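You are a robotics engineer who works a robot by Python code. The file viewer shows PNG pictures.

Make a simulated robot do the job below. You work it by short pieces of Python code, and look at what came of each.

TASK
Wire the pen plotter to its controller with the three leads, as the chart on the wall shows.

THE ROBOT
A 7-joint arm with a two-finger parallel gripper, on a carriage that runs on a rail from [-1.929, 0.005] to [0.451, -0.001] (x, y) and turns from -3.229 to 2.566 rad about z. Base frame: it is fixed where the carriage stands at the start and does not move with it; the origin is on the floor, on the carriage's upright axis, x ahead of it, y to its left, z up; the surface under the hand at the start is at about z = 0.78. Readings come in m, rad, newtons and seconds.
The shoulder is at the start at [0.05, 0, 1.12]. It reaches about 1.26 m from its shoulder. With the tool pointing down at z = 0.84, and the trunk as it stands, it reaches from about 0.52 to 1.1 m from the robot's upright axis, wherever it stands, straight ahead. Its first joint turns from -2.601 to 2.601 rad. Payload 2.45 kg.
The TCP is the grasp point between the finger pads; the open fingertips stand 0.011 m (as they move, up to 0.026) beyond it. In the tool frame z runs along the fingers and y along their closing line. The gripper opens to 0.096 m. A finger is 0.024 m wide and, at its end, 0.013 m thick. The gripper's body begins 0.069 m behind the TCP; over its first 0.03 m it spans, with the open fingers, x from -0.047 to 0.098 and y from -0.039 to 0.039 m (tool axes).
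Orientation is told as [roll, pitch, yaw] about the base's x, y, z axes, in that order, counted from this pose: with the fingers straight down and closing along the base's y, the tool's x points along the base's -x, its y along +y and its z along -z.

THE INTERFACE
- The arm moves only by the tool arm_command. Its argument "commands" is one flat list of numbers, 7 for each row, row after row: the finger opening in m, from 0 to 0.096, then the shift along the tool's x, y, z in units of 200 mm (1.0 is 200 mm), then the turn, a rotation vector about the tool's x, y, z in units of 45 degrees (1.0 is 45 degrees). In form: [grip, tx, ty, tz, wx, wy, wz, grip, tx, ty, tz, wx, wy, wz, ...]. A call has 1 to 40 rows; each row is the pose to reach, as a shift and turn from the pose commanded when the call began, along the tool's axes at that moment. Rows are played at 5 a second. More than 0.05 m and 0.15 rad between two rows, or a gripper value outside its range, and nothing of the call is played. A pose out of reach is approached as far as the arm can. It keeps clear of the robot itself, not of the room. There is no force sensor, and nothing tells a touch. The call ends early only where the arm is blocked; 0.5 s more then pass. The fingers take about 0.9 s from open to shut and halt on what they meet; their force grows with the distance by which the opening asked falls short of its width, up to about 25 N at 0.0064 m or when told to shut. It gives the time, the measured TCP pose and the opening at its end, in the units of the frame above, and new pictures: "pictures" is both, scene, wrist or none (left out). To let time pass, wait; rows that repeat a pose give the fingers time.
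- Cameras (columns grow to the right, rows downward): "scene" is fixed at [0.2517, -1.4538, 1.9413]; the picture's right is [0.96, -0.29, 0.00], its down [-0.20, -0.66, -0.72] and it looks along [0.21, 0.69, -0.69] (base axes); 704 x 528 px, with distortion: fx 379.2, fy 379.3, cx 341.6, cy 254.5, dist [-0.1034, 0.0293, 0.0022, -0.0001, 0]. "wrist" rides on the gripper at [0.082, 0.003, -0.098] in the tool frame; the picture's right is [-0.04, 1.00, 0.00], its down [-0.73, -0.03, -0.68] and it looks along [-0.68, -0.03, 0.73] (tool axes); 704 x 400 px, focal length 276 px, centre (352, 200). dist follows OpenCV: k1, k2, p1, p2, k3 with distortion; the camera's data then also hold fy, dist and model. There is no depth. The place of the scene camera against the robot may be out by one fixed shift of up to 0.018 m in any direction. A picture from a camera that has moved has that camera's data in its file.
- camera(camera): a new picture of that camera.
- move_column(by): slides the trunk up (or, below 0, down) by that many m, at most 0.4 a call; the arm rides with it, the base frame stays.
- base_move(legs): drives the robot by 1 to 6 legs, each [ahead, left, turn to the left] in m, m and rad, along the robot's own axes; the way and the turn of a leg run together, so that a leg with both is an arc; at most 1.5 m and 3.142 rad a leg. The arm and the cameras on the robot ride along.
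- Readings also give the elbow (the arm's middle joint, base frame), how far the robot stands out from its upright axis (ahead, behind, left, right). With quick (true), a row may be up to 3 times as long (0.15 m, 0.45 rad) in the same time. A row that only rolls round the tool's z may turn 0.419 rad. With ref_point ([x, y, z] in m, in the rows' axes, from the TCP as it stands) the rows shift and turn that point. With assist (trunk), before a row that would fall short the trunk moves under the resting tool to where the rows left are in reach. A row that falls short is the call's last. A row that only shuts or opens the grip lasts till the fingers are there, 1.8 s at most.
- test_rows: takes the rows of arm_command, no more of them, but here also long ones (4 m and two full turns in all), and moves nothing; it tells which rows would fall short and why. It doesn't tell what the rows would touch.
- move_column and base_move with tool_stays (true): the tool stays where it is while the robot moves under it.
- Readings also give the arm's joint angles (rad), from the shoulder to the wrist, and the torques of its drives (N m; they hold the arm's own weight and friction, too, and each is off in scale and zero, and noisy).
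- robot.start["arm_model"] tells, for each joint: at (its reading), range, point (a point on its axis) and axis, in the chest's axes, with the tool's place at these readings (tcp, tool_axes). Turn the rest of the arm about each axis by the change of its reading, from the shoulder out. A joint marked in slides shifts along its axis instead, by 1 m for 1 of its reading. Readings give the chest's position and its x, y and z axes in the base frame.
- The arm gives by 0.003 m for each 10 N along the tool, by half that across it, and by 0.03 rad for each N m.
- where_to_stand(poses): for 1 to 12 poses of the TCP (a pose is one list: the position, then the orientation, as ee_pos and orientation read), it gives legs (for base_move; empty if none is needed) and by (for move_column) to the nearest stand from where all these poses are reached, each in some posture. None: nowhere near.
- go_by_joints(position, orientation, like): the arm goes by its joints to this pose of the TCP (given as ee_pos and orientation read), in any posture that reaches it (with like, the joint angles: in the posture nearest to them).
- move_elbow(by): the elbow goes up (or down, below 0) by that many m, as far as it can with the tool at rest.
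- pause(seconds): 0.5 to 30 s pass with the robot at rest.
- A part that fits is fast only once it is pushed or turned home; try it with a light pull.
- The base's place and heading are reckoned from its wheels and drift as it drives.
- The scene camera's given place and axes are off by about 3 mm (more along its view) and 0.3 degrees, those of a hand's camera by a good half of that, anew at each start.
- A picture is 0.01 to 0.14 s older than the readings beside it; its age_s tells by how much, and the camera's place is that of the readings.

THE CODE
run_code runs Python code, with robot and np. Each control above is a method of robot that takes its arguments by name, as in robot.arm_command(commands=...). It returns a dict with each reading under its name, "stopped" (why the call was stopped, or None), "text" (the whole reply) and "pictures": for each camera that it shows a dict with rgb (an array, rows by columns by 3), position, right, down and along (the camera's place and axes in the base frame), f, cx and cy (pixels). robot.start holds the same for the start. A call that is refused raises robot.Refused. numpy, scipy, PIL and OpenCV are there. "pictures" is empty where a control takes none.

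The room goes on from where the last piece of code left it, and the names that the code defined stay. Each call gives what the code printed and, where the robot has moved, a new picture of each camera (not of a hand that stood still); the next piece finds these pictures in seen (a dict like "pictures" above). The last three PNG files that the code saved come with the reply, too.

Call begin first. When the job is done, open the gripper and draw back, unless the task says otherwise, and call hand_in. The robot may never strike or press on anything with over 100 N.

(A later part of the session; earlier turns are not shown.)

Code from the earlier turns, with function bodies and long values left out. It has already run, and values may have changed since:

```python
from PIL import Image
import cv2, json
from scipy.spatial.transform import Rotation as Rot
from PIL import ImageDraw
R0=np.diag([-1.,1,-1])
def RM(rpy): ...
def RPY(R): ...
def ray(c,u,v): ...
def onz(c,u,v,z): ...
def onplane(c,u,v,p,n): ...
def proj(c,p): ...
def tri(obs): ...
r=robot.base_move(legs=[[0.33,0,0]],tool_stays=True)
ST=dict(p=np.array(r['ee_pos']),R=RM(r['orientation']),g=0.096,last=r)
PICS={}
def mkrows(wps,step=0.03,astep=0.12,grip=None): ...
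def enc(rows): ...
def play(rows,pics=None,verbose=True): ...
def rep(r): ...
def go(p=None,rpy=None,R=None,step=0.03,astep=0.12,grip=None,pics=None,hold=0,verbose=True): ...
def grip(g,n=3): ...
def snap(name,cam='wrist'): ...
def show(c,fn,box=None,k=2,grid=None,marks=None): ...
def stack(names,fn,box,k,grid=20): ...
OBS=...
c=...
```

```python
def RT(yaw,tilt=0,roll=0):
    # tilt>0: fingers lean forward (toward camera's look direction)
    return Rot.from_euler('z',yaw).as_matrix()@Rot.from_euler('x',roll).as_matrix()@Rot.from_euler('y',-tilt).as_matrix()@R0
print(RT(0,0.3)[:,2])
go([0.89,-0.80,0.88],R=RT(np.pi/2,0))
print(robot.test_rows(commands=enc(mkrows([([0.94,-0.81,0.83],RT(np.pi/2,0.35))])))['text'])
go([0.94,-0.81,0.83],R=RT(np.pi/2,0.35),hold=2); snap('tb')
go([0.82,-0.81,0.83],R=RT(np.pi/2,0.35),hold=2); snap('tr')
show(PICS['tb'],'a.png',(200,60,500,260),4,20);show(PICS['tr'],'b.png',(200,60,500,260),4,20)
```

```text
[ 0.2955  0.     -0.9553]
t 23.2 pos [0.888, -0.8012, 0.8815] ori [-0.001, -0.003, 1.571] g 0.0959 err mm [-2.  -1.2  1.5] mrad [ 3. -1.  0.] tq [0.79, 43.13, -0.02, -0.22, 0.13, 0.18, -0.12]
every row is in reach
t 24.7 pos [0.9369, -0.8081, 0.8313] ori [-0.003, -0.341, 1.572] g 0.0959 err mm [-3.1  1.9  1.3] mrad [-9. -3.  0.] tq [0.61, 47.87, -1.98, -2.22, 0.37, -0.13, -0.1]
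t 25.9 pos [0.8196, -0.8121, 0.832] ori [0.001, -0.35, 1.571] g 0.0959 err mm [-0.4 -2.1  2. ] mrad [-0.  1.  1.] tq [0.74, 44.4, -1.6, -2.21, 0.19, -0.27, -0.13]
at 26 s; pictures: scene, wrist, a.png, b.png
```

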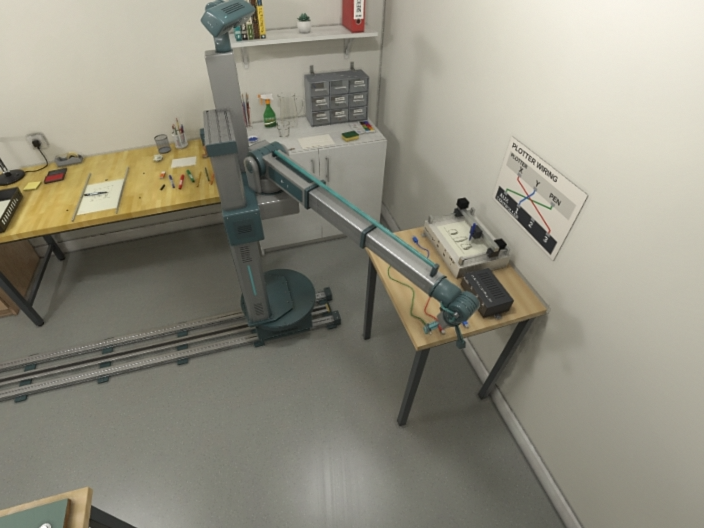

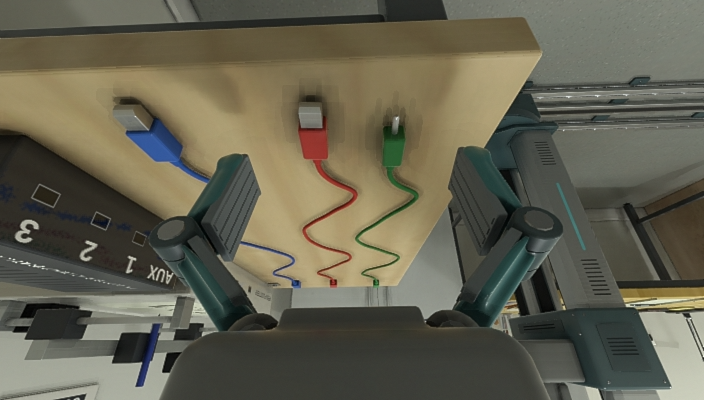

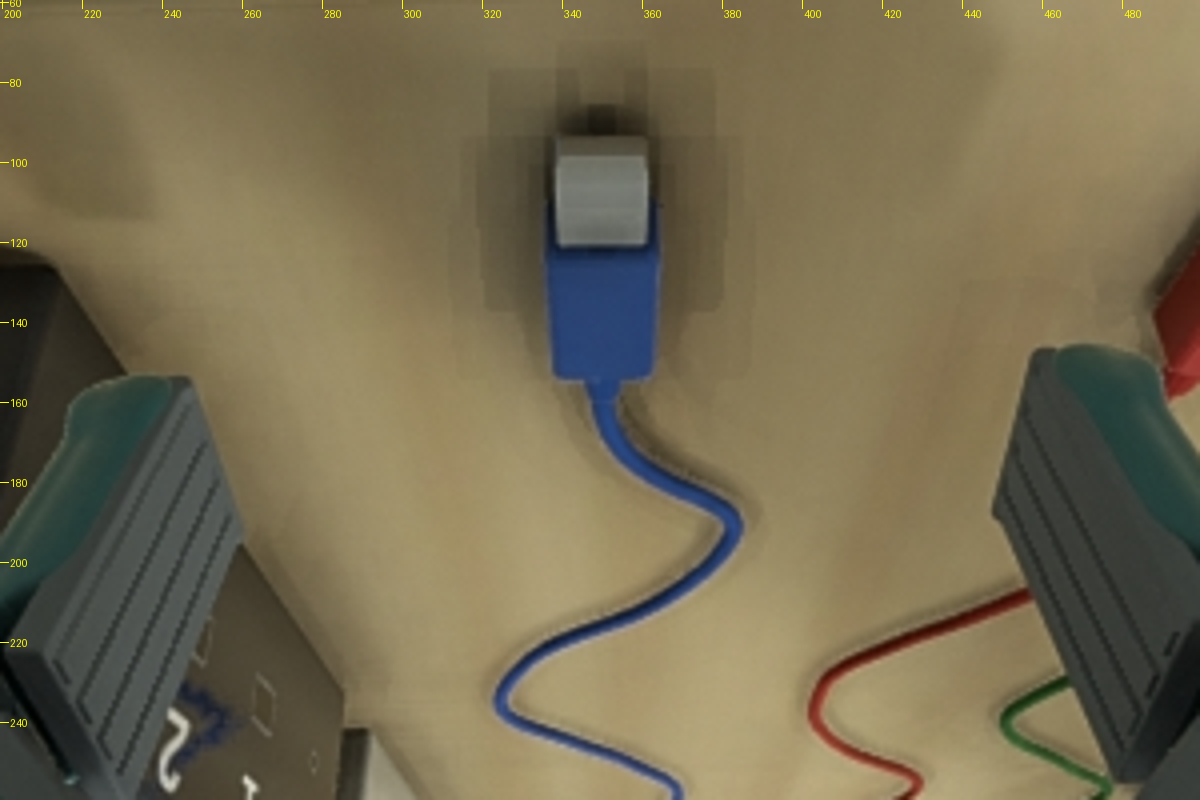

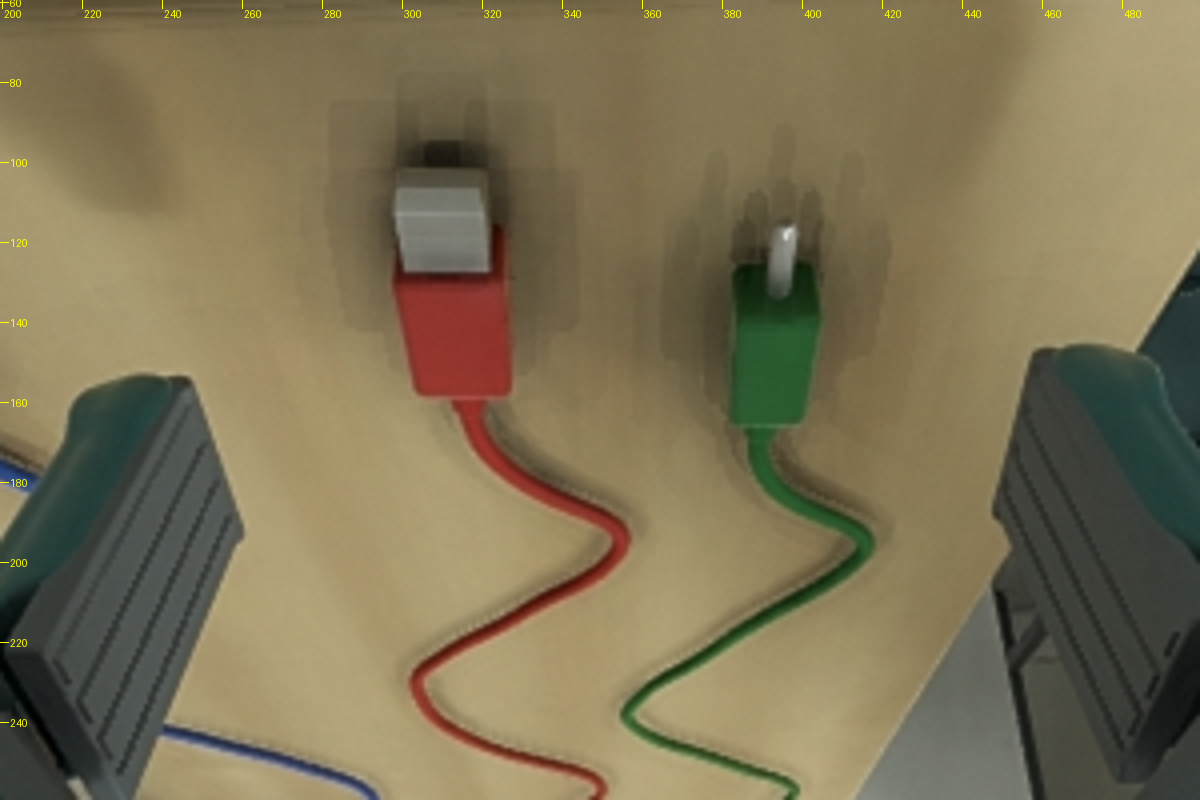

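```python
go([0.86,-0.76,0.88],R=RT(np.pi/2,0))
go([0.87,-0.36,0.88],R=RT(np.pi/2,0),hold=2); snap('l0')
go([0.955,-0.325,0.85],R=RT(np.pi/2,0),hold=2); snap('lb')
def crop2(items,fn,k=10,grid=10,marks=None):
    ims=[]
    for j,(n,box) in enumerate(items):
        show(PICS[n] if isinstance(n,str) else n,'/tmp/_t.png',box,k,grid,marks[j] if marks else None); ims.append(Image.open('/tmp/_t.png').copy())
    I=Image.new('RGB',(sum(i.width for i in ims),max(i.height for i in ims)));x=0
    for i in ims: I.paste(i,(x,0)); x+=i.width
    I.save(fn)
crop2([('tb',(325,85,375,170)),('co2',(238,45,345,105))],'a.png')
show(PICS['l0'],'b.png',(180,80,520,260),4,20)
```

```text
t 27.0 pos [0.8597, -0.7636, 0.8798] ori [0.001, 0.002, 1.57] g 0.0959 err mm [-0.3 -3.6 -0.2] mrad [-2.  1. -1.] tq [0.04, 42.38, -0.53, -0.95, -0.06, 0.18, -0.02]
t 30.3 pos [0.8697, -0.361, 0.8803] ori [-0.001, 0.004, 1.57] g 0.0959 err mm [-0.3 -1.   0.3] mrad [-4. -1. -1.] tq [0.26, 27.34, -0.66, -1.1, 0.13, 0.06, -0.09]
t 31.6 pos [0.9541, -0.3291, 0.8507] ori [0.001, 0.002, 1.57] g 0.0959 err mm [-0.9 -4.1  0.7] mrad [-2.  1. -1.] tq [0.27, 29.71, -2.18, -2.27, 0.14, 0.17, -0.05]
at 32 s; pictures: scene, wrist, _t.png, a.png, b.png
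```

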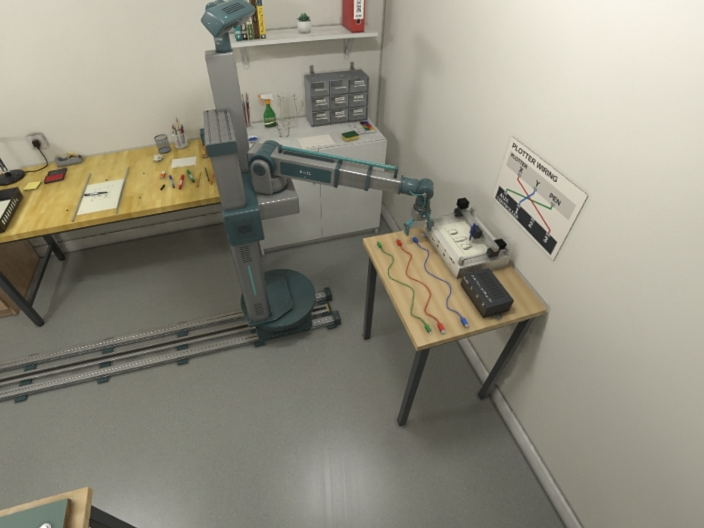

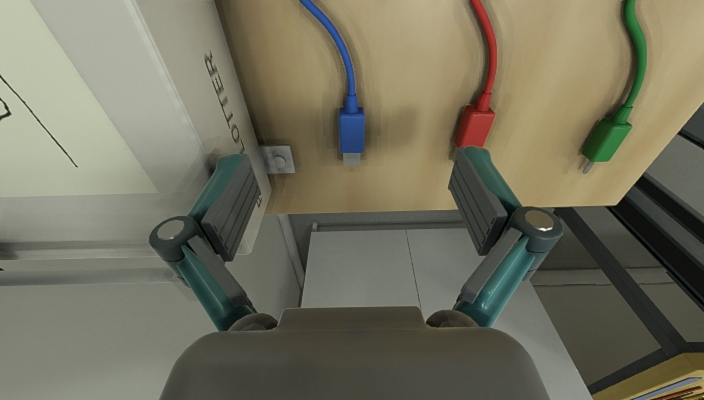

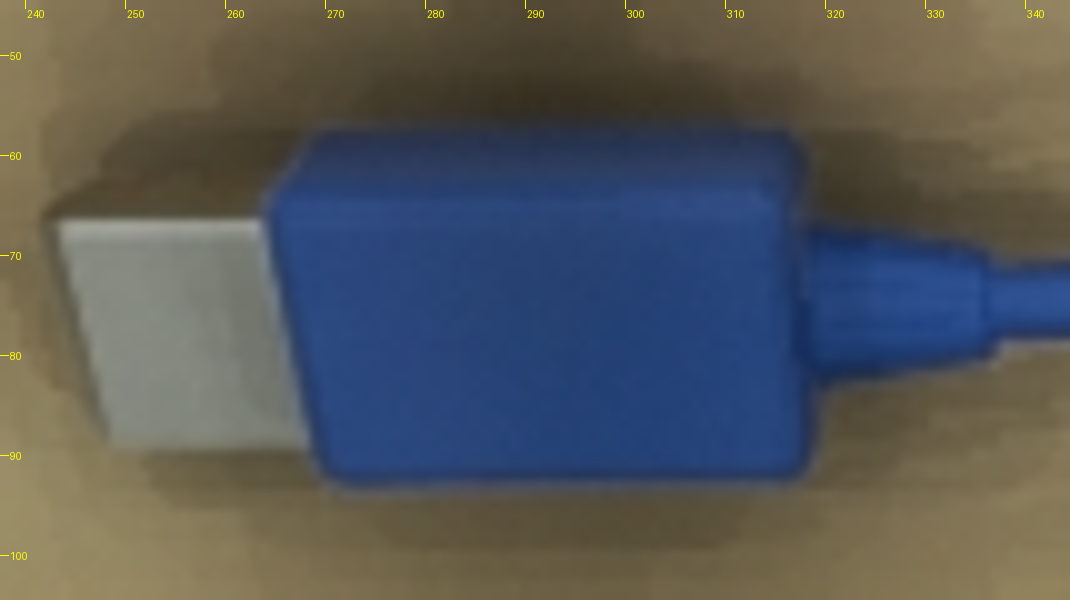

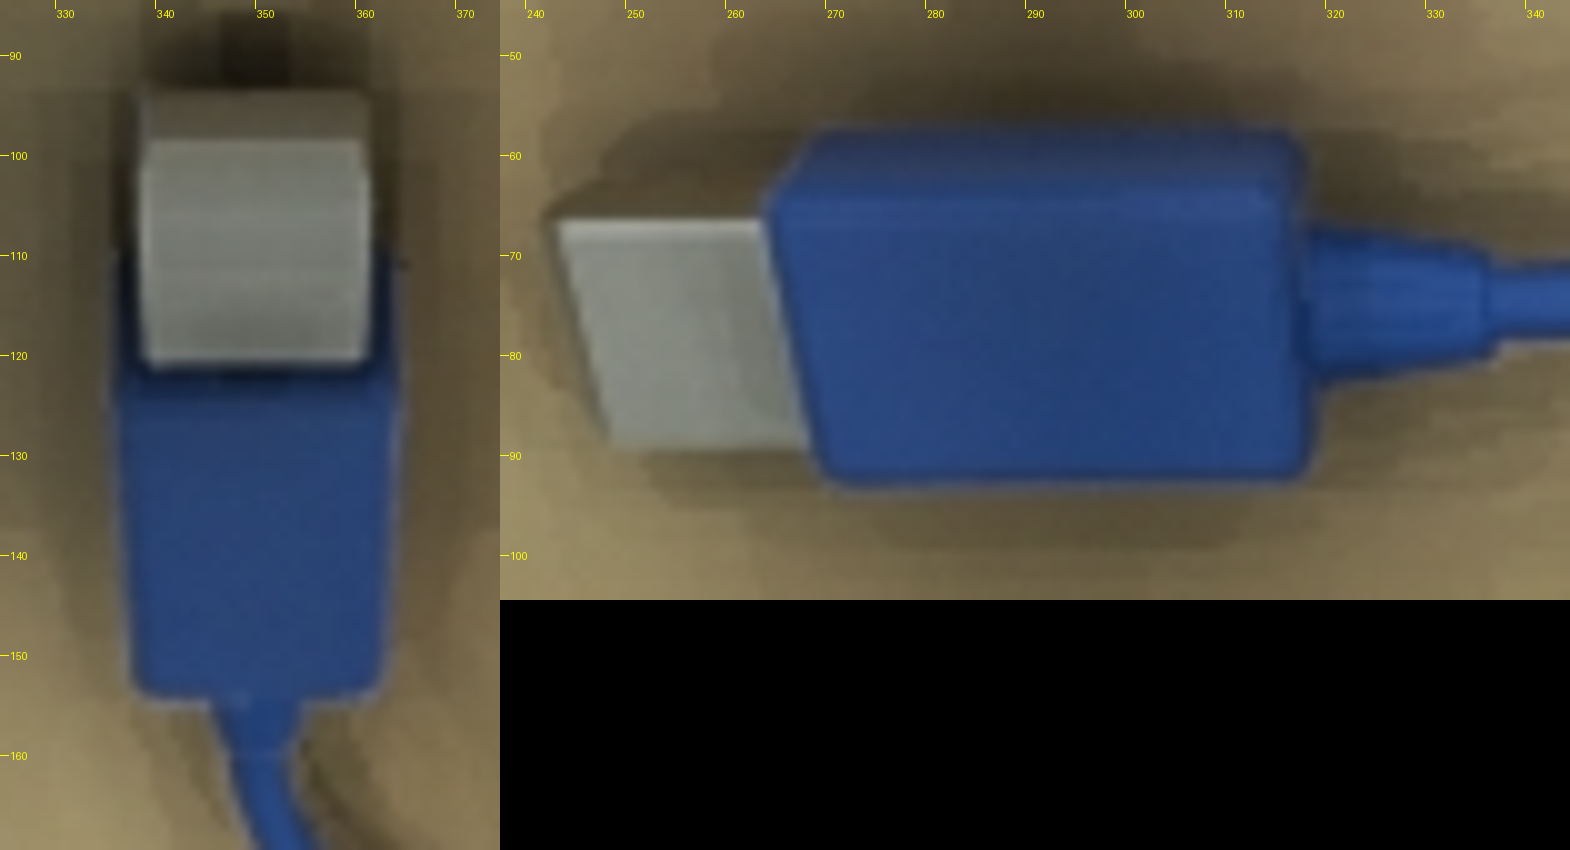

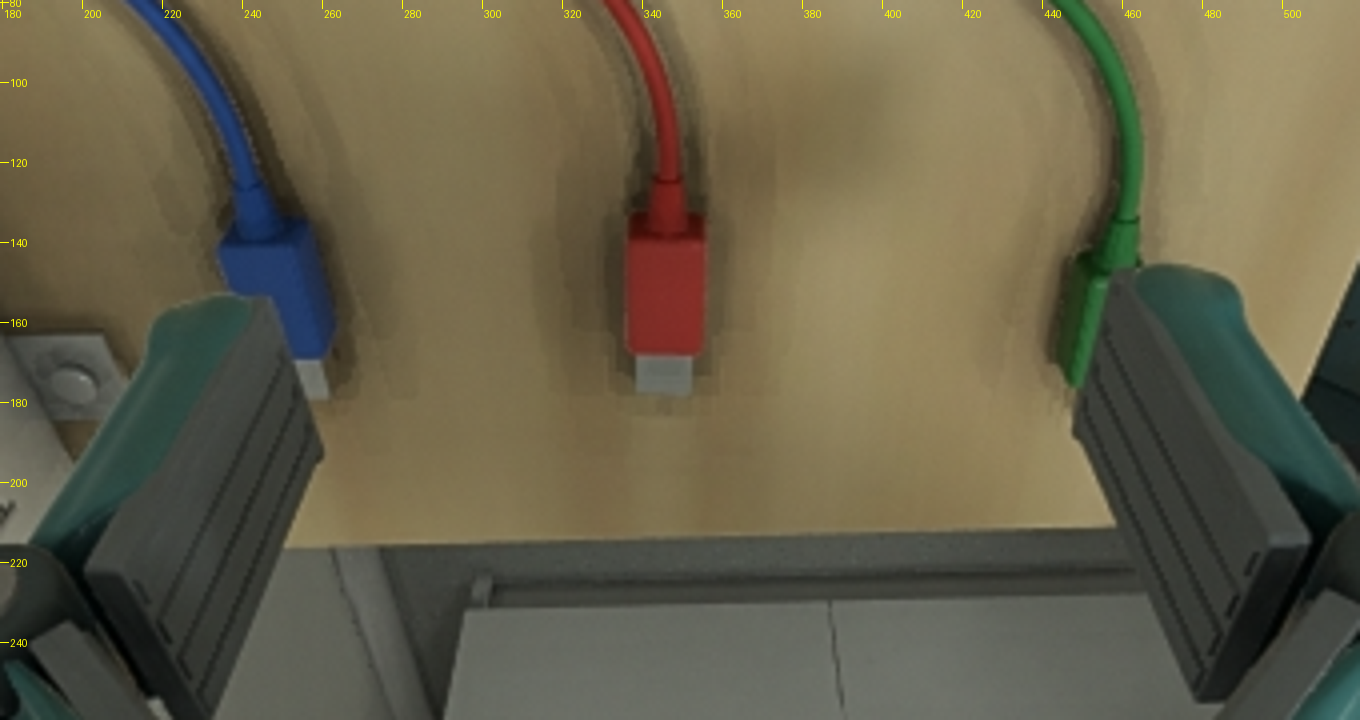

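```python
import os
def show(c,fn,box=None,k=2,grid=None,marks=None,lines=None):
    im=c['rgb'] if isinstance(c,dict) else c
    if box is None: box=(0,0,im.shape[1],im.shape[0])
    x0,y0,x1,y1=[int(b) for b in box]
    I=Image.fromarray(im).crop((x0,y0,x1,y1)).resize(((x1-x0)*k,(y1-y0)*k),Image.BICUBIC)
    d=ImageDraw.Draw(I)
    if grid:
        for x in range(-(-x0//grid)*grid,x1,grid):
            X=(x-x0+0.5)*k; d.line([X,0,X,8],fill=(255,255,0)); d.text((X+2,8),str(x),fill=(255,255,0))
        for y in range(-(-y0//grid)*grid,y1,grid):
            Y=(y-y0+0.5)*k; d.line([0,Y,8,Y],fill=(255,255,0)); d.text((10,Y-5),str(y),fill=(255,255,0))
    for m in marks or []:
        X,Y=(m[0]-x0+0.5)*k,(m[1]-y0+0.5)*k
        d.ellipse([X-2,Y-2,X+2,Y+2],fill=(255,0,255))
    for a,b,col in lines or []:
        d.line([(a[0]-x0+0.5)*k,(a[1]-y0+0.5)*k,(b[0]-x0+0.5)*k,(b[1]-y0+0.5)*k],fill=col)
    if fn: I.save(fn)
    return I
def hcat(ims,fn):
    I=Image.new('RGB',(sum(i.width for i in ims),max(i.height for i in ims)));x=0
    for i in ims: I.paste(i,(x,0)); x+=i.width
    I.save(fn)
def vcat(ims,fn):
    I=Image.new('RGB',(max(i.width for i in ims),sum(i.height for i in ims)));x=0
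    for i in ims: I.paste(i,(0,x)); x+=i.height
    I.save(fn)
print(PICS['lb']['position'])
for i in range(3):
    r=robot.pause(seconds=0.7); ST['last']=r; rep(r); print(r['joint angles'],r['chest position'])
c=snap('lb2'); print(c['position'])
go([0.955,-0.325,0.875]); grip(0.034,4)
go([0.955,-0.325,0.85],hold=3); c=snap('lb3'); print(c['position'])
hcat([show(PICS[n],None,(320,85,385,180),8,10) for n in ['lb','lb2','lb3']],'a.png')
```

```text
[ 0.9527 -0.4099  0.9496]
t 32.3 pos [0.954, -0.329, 0.8509] ori [-0.001, 0.0, 1.57] g 0.0959 err mm [-1.  -4.   0.9] mrad [-0. -1. -1.] tq [0.74, 30.46, -1.89, -2.06, 0.03, 0.11, -0.1]
[0.517, 1.492, 0.106, 0.106, 0.0, -1.492, -2.082] [0.3198, -0.0014, 1.1214]
t 33.0 pos [0.954, -0.329, 0.8509] ori [-0.001, 0.0, 1.57] g 0.0959 err mm [-1.  -4.   0.9] mrad [-0. -1. -1.] tq [0.43, 30.28, -1.78, -2.03, 0.04, 0.16, -0.07]
[0.517, 1.492, 0.106, 0.106, 0.0, -1.492, -2.082] [0.3198, -0.0014, 1.1214]
t 33.7 pos [0.954, -0.329, 0.8509] ori [-0.001, 0.0, 1.57] g 0.0959 err mm [-1.  -4.   0.9] mrad [-0. -1. -1.] tq [0.6, 30.11, -1.83, -2.02, 0.03, 0.13, -0.1]
[0.517, 1.492, 0.106, 0.106, 0.0, -1.492, -2.082] [0.3198, -0.0014, 1.1214]
[ 0.9524 -0.4099  0.9497]
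t 34.5 pos [0.9545, -0.3286, 0.8751] ori [-0.001, 0.002, 1.57] g 0.0959 err mm [-0.5 -3.6  0.1] mrad [-2. -1. -1.] tq [0.58, 30.19, -0.75, -1.01, 0.04, 0.09, -0.1]
t 36.1 pos [0.9544, -0.3285, 0.8751] ori [-0.001, 0.002, 1.57] g 0.034 err mm [-0.6 -3.5  0.1] mrad [-2. -1. -1.] tq [0.63, 30.22, -0.62, -0.74, 0.04, 0.12, -0.08]
t 37.0 pos [0.9547, -0.3279, 0.8511] ori [-0.001, 0.0, 1.57] g 0.034 err mm [-0.3 -2.9  1.1] mrad [-0. -1. -1.] tq [0.32, 30.51, -1.92, -2.41, 0.06, 0.14, -0.09]
[ 0.9528 -0.4099  0.9497]
at 37 s; pictures: scene, wrist, a.png
```

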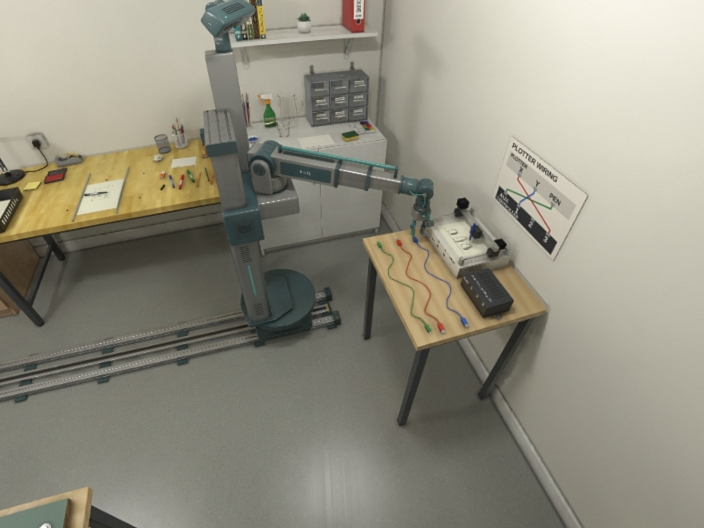

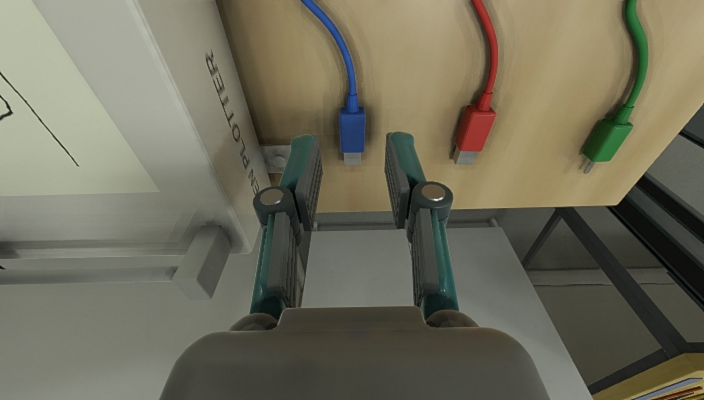

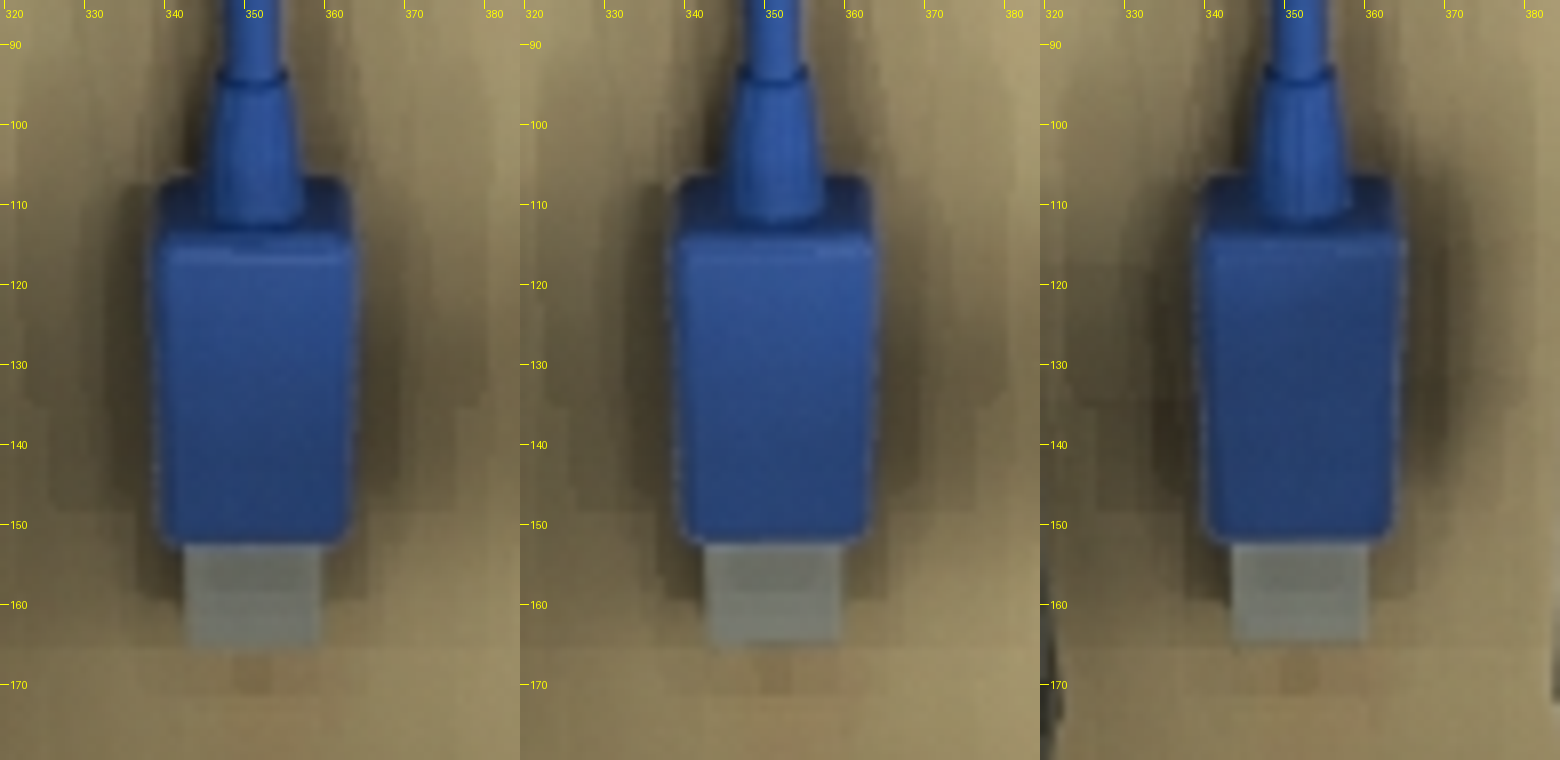

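```python
def projN(c,P):
    q=np.asarray(P)-c['position']; z=q@c['along']
    return np.stack([c['cx']-0.5+c['f']*(q@c['right'])/z,c['cy']-0.5+c['f']*(q@c['down'])/z],-1)
def rayN(c,u,v):
    d=(u-c['cx']+0.5)/c['f']*c['right']+(v-c['cy']+0.5)/c['f']*c['down']+c['along']
    return np.array(c['position']),d/np.linalg.norm(d)
def onzN(c,u,v,z):
    o,d=rayN(c,u,v); return o+d*(z-o[2])/d[2]
def onxN(c,u,v,x):
    o,d=rayN(c,u,v); return o+d*(x-o[0])/d[0]
def rect(c,x,y0,y1,z0,z1,res=0.0002):
    ys=np.arange(y0,y1,-res); zs=np.arange(z1,z0,-res)
    Y,Z=np.meshgrid(ys,zs); P=np.stack([np.full_like(Y,x),Y,Z],-1)
    uv=projN(c,P).astype(np.float32)
    return cv2.remap(c['rgb'],uv[...,0],uv[...,1],cv2.INTER_CUBIC),ys,zs
ims=[Image.fromarray(rect(PICS[n],1.019,-0.34,-0.82,0.77,0.855,0.0003)[0]) for n in ['pl0','pl2','co0','co2','p1']]
vcat(ims,'a.png')
```

```text
at 37 s; pictures: a.png
```

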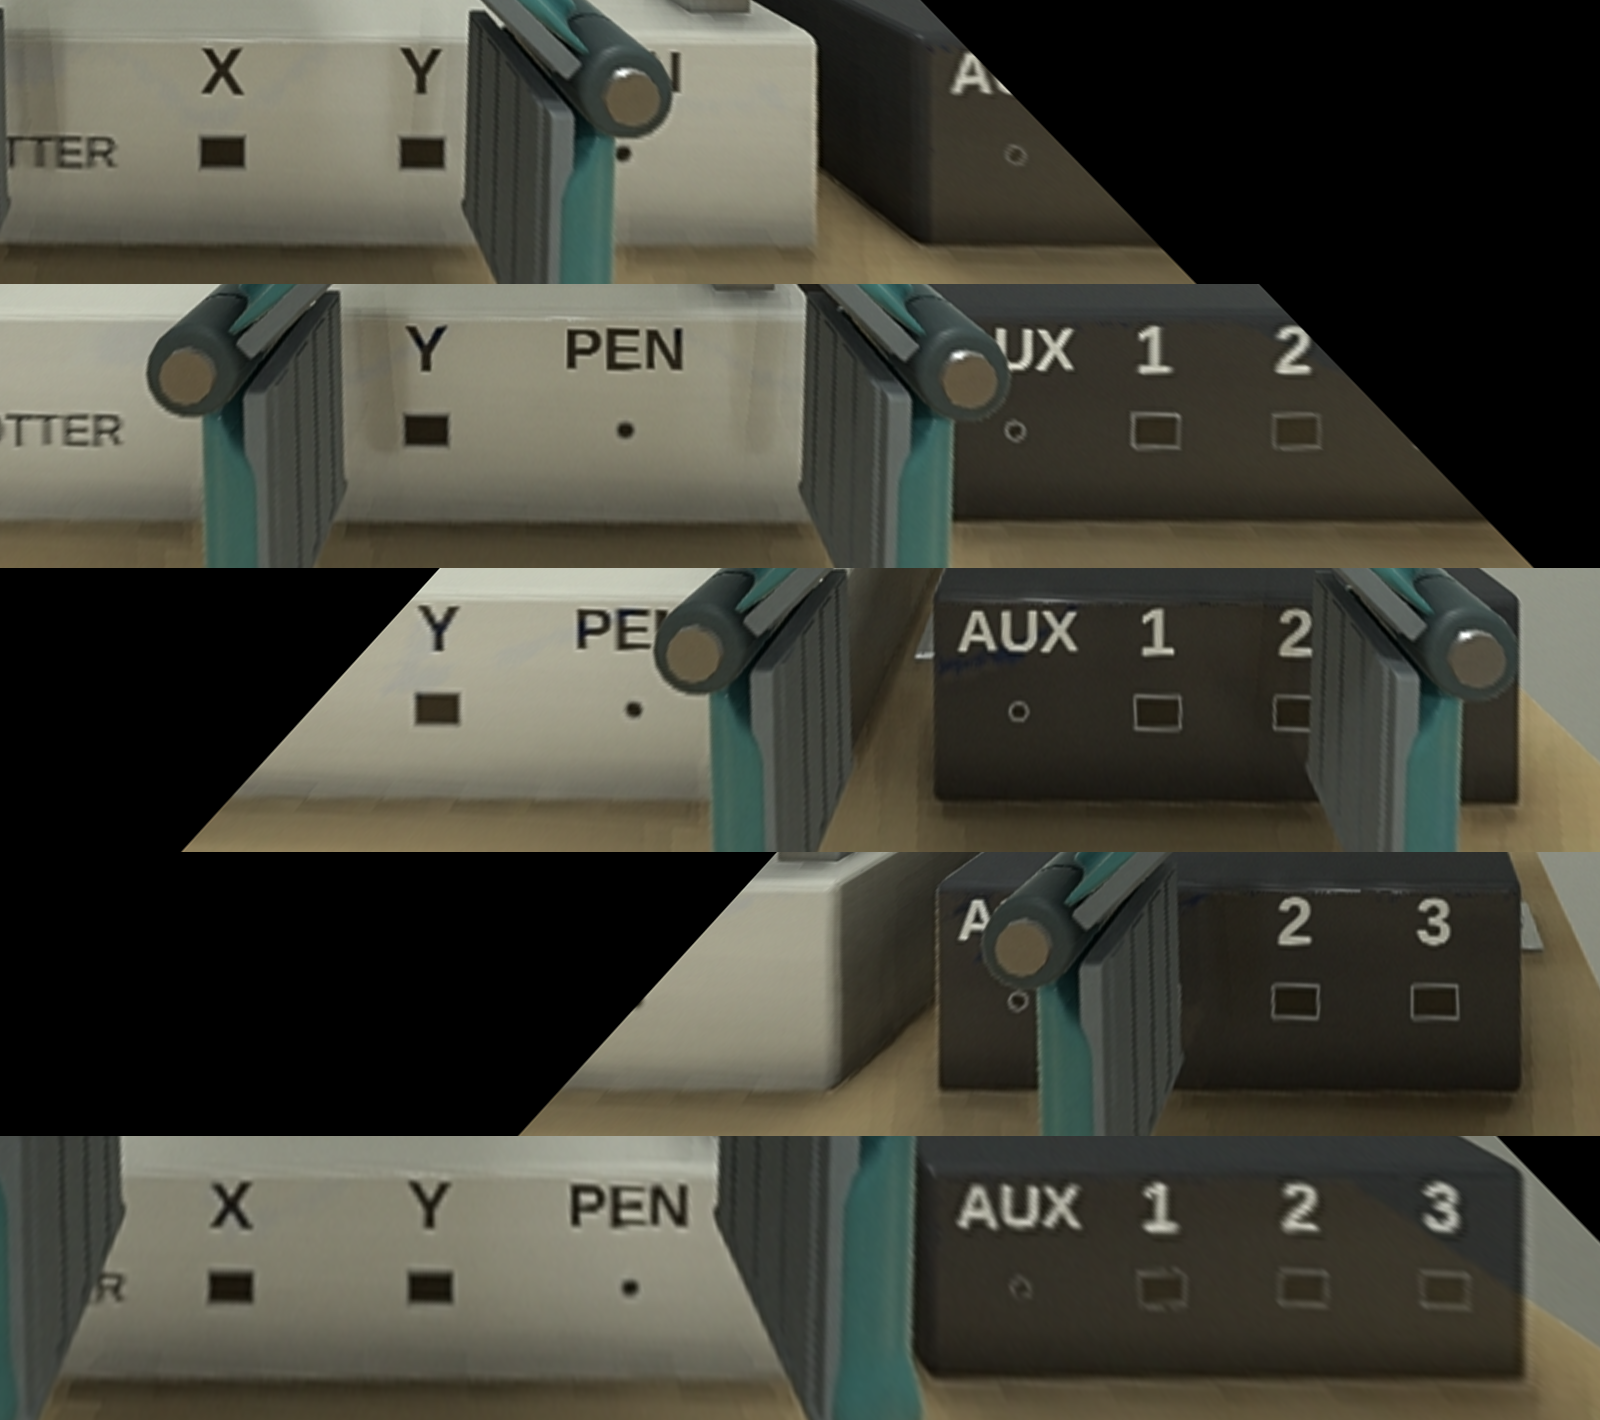

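```python
go([0.93,-0.36,0.89],verbose=False)
grip(0.016,3)
V=[([0.93,-0.42,0.87],0,0),([0.985,-0.44,0.84],0,0),([0.985,-0.50,0.84],0,0),([0.93,-0.49,0.84],0,0.25),([0.97,-0.50,0.87],0.4,0),([0.97,-0.55,0.87],-0.4,0),
([0.93,-0.59,0.84],0,0),([0.985,-0.59,0.84],0,0),([0.985,-0.665,0.84],0,0),([0.985,-0.75,0.84],0,0),([0.93,-0.71,0.84],0,0.25),([0.97,-0.71,0.87],0.4,0),([0.97,-0.68,0.87],-0.4,0),([0.95,-0.60,0.92],0,-0.1)]
for i,(p,yw,tl) in enumerate(V):
    go(p,R=RT(yw,tl),hold=3); c=snap(f'v{i}'); c['cmd']=(ST['p'].copy(),ST['R'].copy()); c['rd']=ST['last']
ims=[Image.fromarray(rect(PICS[f'v{i}'],1.019,-0.34,-0.82,0.775,0.85,0.0006)[0]) for i in range(14)]
vcat(ims[:7],'/tmp/1.png');vcat(ims[7:],'/tmp/2.png');hcat([Image.open('/tmp/1.png'),Image.open('/tmp/2.png')],'a.png')
os.remove('/tmp/1.png');os.remove('/tmp/2.png')
```

```text
t 39.1 pos [0.9299, -0.3624, 0.8931] ori [0.0, 0.0, 1.573] g 0.016 err mm [-0.1 -2.4  3.1] mrad [ 0. -0.  2.] tq [0.56, 30.16, 0.36, 0.13, 0.04, 0.14, -0.09]
t 42.6 pos [0.9291, -0.4219, 0.871] ori [0.003, -0.002, 0.002] g 0.016 err mm [-0.9 -1.9  1. ] mrad [ 3. -2.  2.] tq [0.63, 31.19, -1.09, -1.33, 0.03, 0.14, -0.09]
t 43.9 pos [0.9829, -0.4425, 0.8388] ori [0.003, -0.001, 0.003] g 0.016 err mm [-2.1 -2.5 -1.2] mrad [ 3. -1.  3.] tq [0.64, 33.9, -1.96, -2.29, 0.07, 0.16, -0.11]
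t 45.0 pos [0.9829, -0.5025, 0.84] ori [0.003, -0.002, 0.003] g 0.016 err mm [-2.1 -2.5  0. ] mrad [ 3. -2.  3.] tq [0.23, 35.49, -2.01, -2.34, -0.02, 0.16, -0.06]
t 46.5 pos [0.9293, -0.4894, 0.8402] ori [0.002, -0.247, 0.002] g 0.016 err mm [-0.7  0.6  0.2] mrad [2. 3. 2.] tq [0.17, 32.65, -2.11, -2.48, 0.26, 0.23, -0.06]
t 48.0 pos [0.9694, -0.5007, 0.8707] ori [0.001, -0.001, 0.399] g 0.016 err mm [-0.6 -0.7  0.7] mrad [ 1. -1. -1.] tq [0.64, 35.31, -0.91, -1.25, 0.09, 0.11, -0.06]
t 50.1 pos [0.9682, -0.5508, 0.87] ori [0.004, 0.001, -0.4] g 0.016 err mm [-1.8 -0.8  0. ] mrad [ 4. -1. -0.] tq [0.43, 37.0, -0.83, -1.15, 0.01, 0.12, -0.14]
t 51.6 pos [0.9286, -0.591, 0.8416] ori [0.0, -0.001, 0.001] g 0.016 err mm [-1.4 -1.   1.6] mrad [ 0. -1.  1.] tq [0.51, 37.02, -1.53, -1.84, -0.06, 0.08, -0.04]
t 52.7 pos [0.9848, -0.592, 0.8419] ori [0.0, 0.0, -0.001] g 0.016 err mm [-0.2 -2.   1.9] mrad [ 0. -0. -1.] tq [1.05, 38.81, -1.64, -2.03, 0.14, 0.18, -0.11]
t 54.0 pos [0.9853, -0.6672, 0.8415] ori [0.0, -0.001, 0.001] g 0.016 err mm [ 0.3 -2.2  1.5] mrad [ 0. -1.  1.] tq [0.77, 41.16, -1.99, -2.45, -0.03, 0.15, -0.06]
t 55.3 pos [0.9843, -0.7509, 0.8392] ori [0.0, -0.001, -0.001] g 0.016 err mm [-0.7 -0.9 -0.8] mrad [-0. -1. -1.] tq [0.58, 43.82, -1.4, -2.05, -0.04, 0.18, -0.07]
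t 56.6 pos [0.9303, -0.7105, 0.8422] ori [-0.005, -0.255, 0.0] g 0.016 err mm [ 0.3 -0.5  2.2] mrad [-5. -5. -1.] tq [0.8, 40.37, -1.58, -1.77, 0.4, 0.24, -0.08]
t 58.1 pos [0.9694, -0.7107, 0.8709] ori [-0.007, -0.001, 0.401] g 0.016 err mm [-0.6 -0.7  0.9] mrad [-6. -4.  1.] tq [0.71, 42.17, -0.62, -1.0, 0.09, 0.15, -0.02]
t 60.2 pos [0.9682, -0.6803, 0.8723] ori [-0.003, -0.003, -0.404] g 0.016 err mm [-1.8 -0.3  2.3] mrad [-4. -2. -4.] tq [0.56, 42.16, -0.05, -0.52, 0.07, 0.04, -0.14]
t 61.7 pos [0.9494, -0.6022, 0.92] ori [-0.005, 0.094, -0.003] g 0.016 err mm [-0.6 -2.2  0. ] mrad [-5. -6. -3.] tq [0.52, 38.68, 1.25, 1.1, -0.04, -0.03, -0.03]
at 62 s; pictures: scene, wrist, a.png
```

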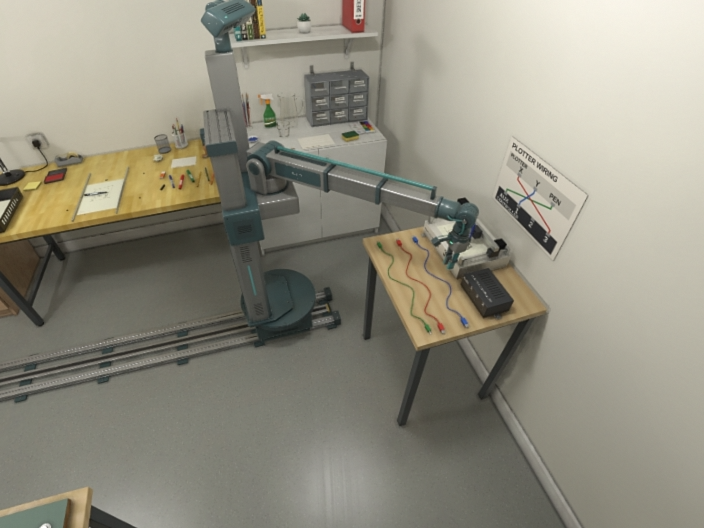

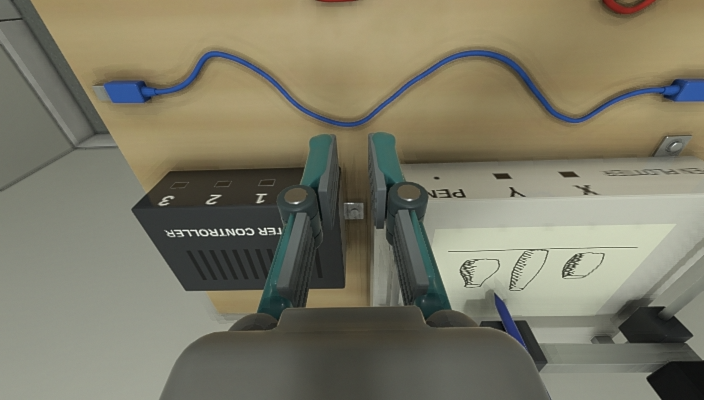

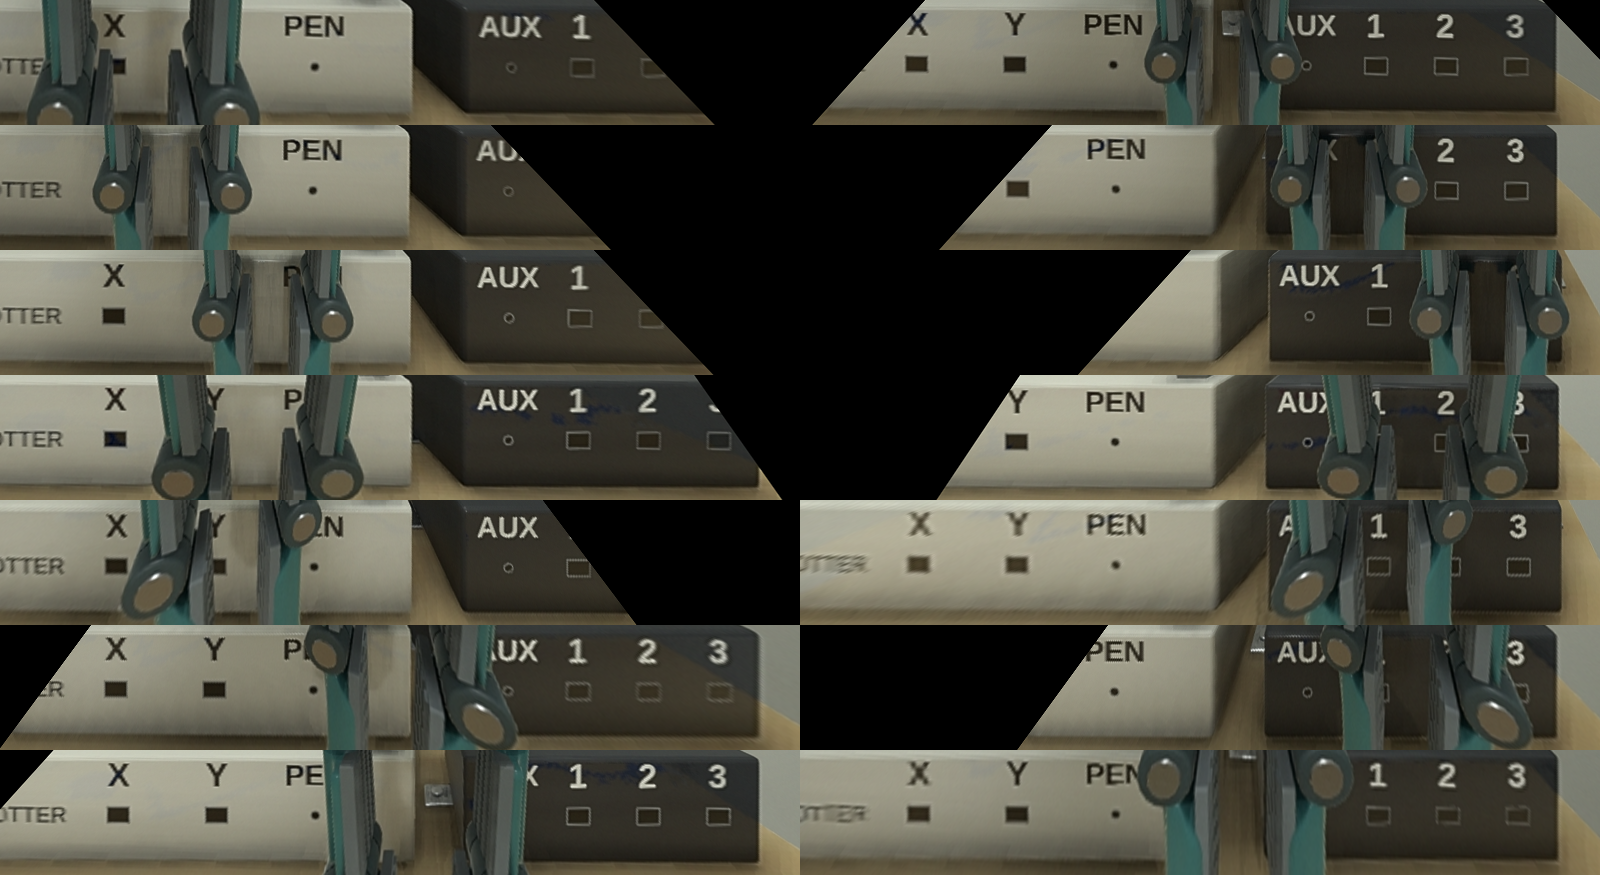

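```python
from scipy.optimize import least_squares
RES=0.0002
def patch(c,P,hw,hh):
    ny=int(round(hw/RES));nz=int(round(hh/RES))
    Y,Z=np.meshgrid(P[1]-np.arange(-ny,ny+1)*RES,P[2]-np.arange(-nz,nz+1)*RES)
    uv=projN(c,np.stack([np.full_like(Y,P[0]),Y,Z],-1)).astype(np.float32)
    g=c['rgb'].astype(np.float32)@np.array([0.4,0.5,0.1],np.float32)
    ok=uv[...,0].min()>1 and uv[...,0].max()<702 and uv[...,1].min()>1 and uv[...,1].max()<398
    return cv2.remap(g,uv[...,0],uv[...,1],cv2.INTER_CUBIC,borderMode=cv2.BORDER_REPLICATE),ok
def peak(m):
    j,i=np.unravel_index(np.argmax(m),m.shape)
    if not(0<j<m.shape[0]-1 and 0<i<m.shape[1]-1): return 0,0,0
    di=0.5*(m[j,i-1]-m[j,i+1])/(m[j,i-1]-2*m[j,i]+m[j,i+1]); dj=0.5*(m[j-1,i]-m[j+1,i])/(m[j-1,i]-2*m[j,i]+m[j+1,i])
    return i+di-(m.shape[1]-1)/2,j+dj-(m.shape[0]-1)/2,m[j,i]
ys=dict(X=-0.4075,Y=-0.468,PEN=-0.528,AUX=-0.6458,S1=-0.6874,S2=-0.729,S3=-0.7707)
ref=dict(X='pl0',Y='pl1',PEN='pl2',AUX='co0',S1='co1',S2='co1',S3='co2')
TPL={};MAP={}
for k,y in ys.items():
    c=PICS[ref[k]]; P=np.array([1.019,y,0.8095]); hw,hh=(0.005,0.005) if k in('PEN','AUX') else (0.009,0.007)
    for it in range(3):
        t,_=patch(c,P,hw,hh); big,_=patch(c,P,hw+0.004,hh+0.004)
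        di,dj,sc=peak(cv2.matchTemplate(big,t[::-1,::-1].copy(),cv2.TM_CCOEFF_NORMED))
        P=P-np.array([0,di,dj])*RES/2
    t,_=patch(c,P,hw,hh); t=(t+t[::-1,::-1]+t[::-1]+t[:,::-1])/4
    TPL[k]=(t,hw,hh);MAP[k]=P.copy(); print(k,P,sc)
    PL=P+[0,0,0.024]; hw=0.019 if k in('PEN','AUX') else 0.008; hh=0.008
    TPL['l'+k]=(patch(c,PL,hw,hh)[0],hw,hh);MAP['l'+k]=PL
def measure(c,keys=None,sr=0.005,thr=0.8):
    out={}
    for k in keys or TPL:
        t,hw,hh=TPL[k];P=MAP[k]
        if (P-c['position'])@c['along']<0.05: continue
        big,_=patch(c,P,hw+sr,hh+sr)
        di,dj,sc=peak(cv2.matchTemplate(big,t,cv2.TM_CCOEFF_NORMED))
        Q=P-np.array([0,di,dj])*RES
        if sc>thr and patch(c,Q,hw,hh)[1]: out[k]=(projN(c,Q),sc)
    return out
names=['p1','pl0','pl1','pl2','co0','co1','co2','r0','r1']+[f'v{i}' for i in range(14)]
MEAS={n:measure(PICS[n]) for n in names}
for n in names: print(n,{k:round(float(v[1]),2) for k,v in MEAS[n].items()})
hcat([Image.fromarray(np.clip(v[0],0,255).astype(np.uint8)).convert('RGB') for v in TPL.values()],'a.png')
```

```text
X [ 1.019  -0.4066  0.8094] 0.9877735
Y [ 1.019  -0.4675  0.8109] 0.98959166
PEN [ 1.019  -0.5275  0.8112] 0.99072397
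AUX [ 1.019  -0.6458  0.8095] 0
S1 [ 1.019  -0.6869  0.8087] 0.97632855
S2 [ 1.019  -0.7292  0.8085] 0.9340854
S3 [ 1.019  -0.7703  0.8102] 0.9372265
p1 {'X': 0.99, 'lX': 0.97, 'Y': 0.99, 'lY': 0.97, 'PEN': 0.99, 'lPEN': 0.91, 'lAUX': 0.94, 'S1': 0.8, 'lS1': 0.93, 'S2': 0.87, 'lS2': 0.94, 'S3': 0.83, 'lS3': 0.93}
pl0 {'X': 1.0, 'lX': 1.0, 'Y': 1.0, 'lY': 0.99}
pl1 {'X': 0.99, 'lX': 0.95, 'Y': 1.0, 'lY': 1.0, 'lAUX': 0.96, 'S1': 0.9}
pl2 {'Y': 0.99, 'lY': 0.98, 'PEN': 1.0, 'lPEN': 1.0, 'S1': 0.93, 'lS1': 0.98, 'S2': 0.93}
co0 {'Y': 0.99, 'lY': 0.98, 'PEN': 0.99, 'lAUX': 1.0, 'S1': 0.95, 'lS1': 0.98, 'lS2': 0.96}
co1 {'PEN': 0.99, 'S1': 0.98, 'lS1': 1.0, 'S2': 0.98, 'lS2': 1.0, 'S3': 0.94, 'lS3': 0.97}
co2 {'S2': 0.96, 'lS2': 0.97, 'S3': 0.98, 'lS3': 1.0}
r0 {'Y': 0.99, 'PEN': 0.99, 'lPEN': 0.94, 'S1': 0.94, 'lS1': 0.98, 'S2': 0.94, 'lS2': 0.99, 'S3': 0.95, 'lS3': 0.97}
r1 {'Y': 0.99, 'lY': 0.86, 'PEN': 0.99, 'lPEN': 0.9, 'S1': 0.91, 'lS1': 0.97, 'S2': 0.94, 'S3': 0.93, 'lS3': 0.81}
v0 {'lX': 0.94, 'PEN': 0.99, 'lPEN': 0.95, 'lAUX': 0.95, 'S1': 0.88, 'lS1': 0.97}
v1 {'PEN': 0.99, 'lPEN': 0.96}
v2 {'X': 1.0, 'lX': 0.97, 'lAUX': 0.97, 'S1': 0.91, 'lS1': 0.98}
v3 {'X': 0.99, 'lX': 0.98, 'lAUX': 0.98, 'S1': 0.94, 'lS1': 0.97, 'S2': 0.95, 'lS2': 0.98}
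v4 {'X': 0.98, 'lX': 0.97, 'PEN': 0.99, 'lAUX': 0.98}
v5 {'X': 0.99, 'lX': 0.98, 'Y': 1.0, 'lY': 0.97, 'PEN': 0.99, 'S1': 0.89, 'lS1': 0.96, 'S2': 0.86, 'lS2': 0.95, 'lS3': 0.94}
v6 {'X': 0.99, 'lX': 0.98, 'Y': 0.99, 'lY': 0.98, 'PEN': 1.0, 'S1': 0.97, 'lS1': 0.97, 'S2': 0.97, 'lS2': 0.98, 'S3': 0.94, 'lS3': 0.97}
v7 {'X': 0.99, 'Y': 0.99, 'lY': 0.98, 'PEN': 1.0, 'lPEN': 0.96, 'lAUX': 0.84, 'S1': 0.95, 'lS1': 0.98, 'S2': 0.95, 'lS2': 0.98, 'S3': 0.93, 'lS3': 0.98}
v8 {'PEN': 0.99, 'lPEN': 0.95, 'S2': 0.95, 'lS2': 0.98, 'S3': 0.97, 'lS3': 0.98}
v9 {'lAUX': 0.99, 'S1': 0.96, 'lS1': 0.99}
v10 {'Y': 1.0, 'PEN': 0.99, 'lPEN': 0.95, 'lAUX': 0.88, 'lS2': 0.98}
v11 {'X': 0.97, 'Y': 0.98, 'lY': 0.86, 'PEN': 0.98, 'lPEN': 0.92, 'S1': 0.93, 'lS1': 0.98, 'S3': 0.98, 'lS3': 0.99}
v12 {'PEN': 0.99, 'lAUX': 0.85, 'lS3': 0.96}
v13 {'X': 0.99, 'lX': 0.89, 'Y': 0.99, 'lY': 0.96, 'PEN': 0.99, 'S1': 0.86, 'lS1': 0.96, 'lS2': 0.96, 'S3': 0.81, 'lS3': 0.95}
at 62 s; pictures: a.png
```

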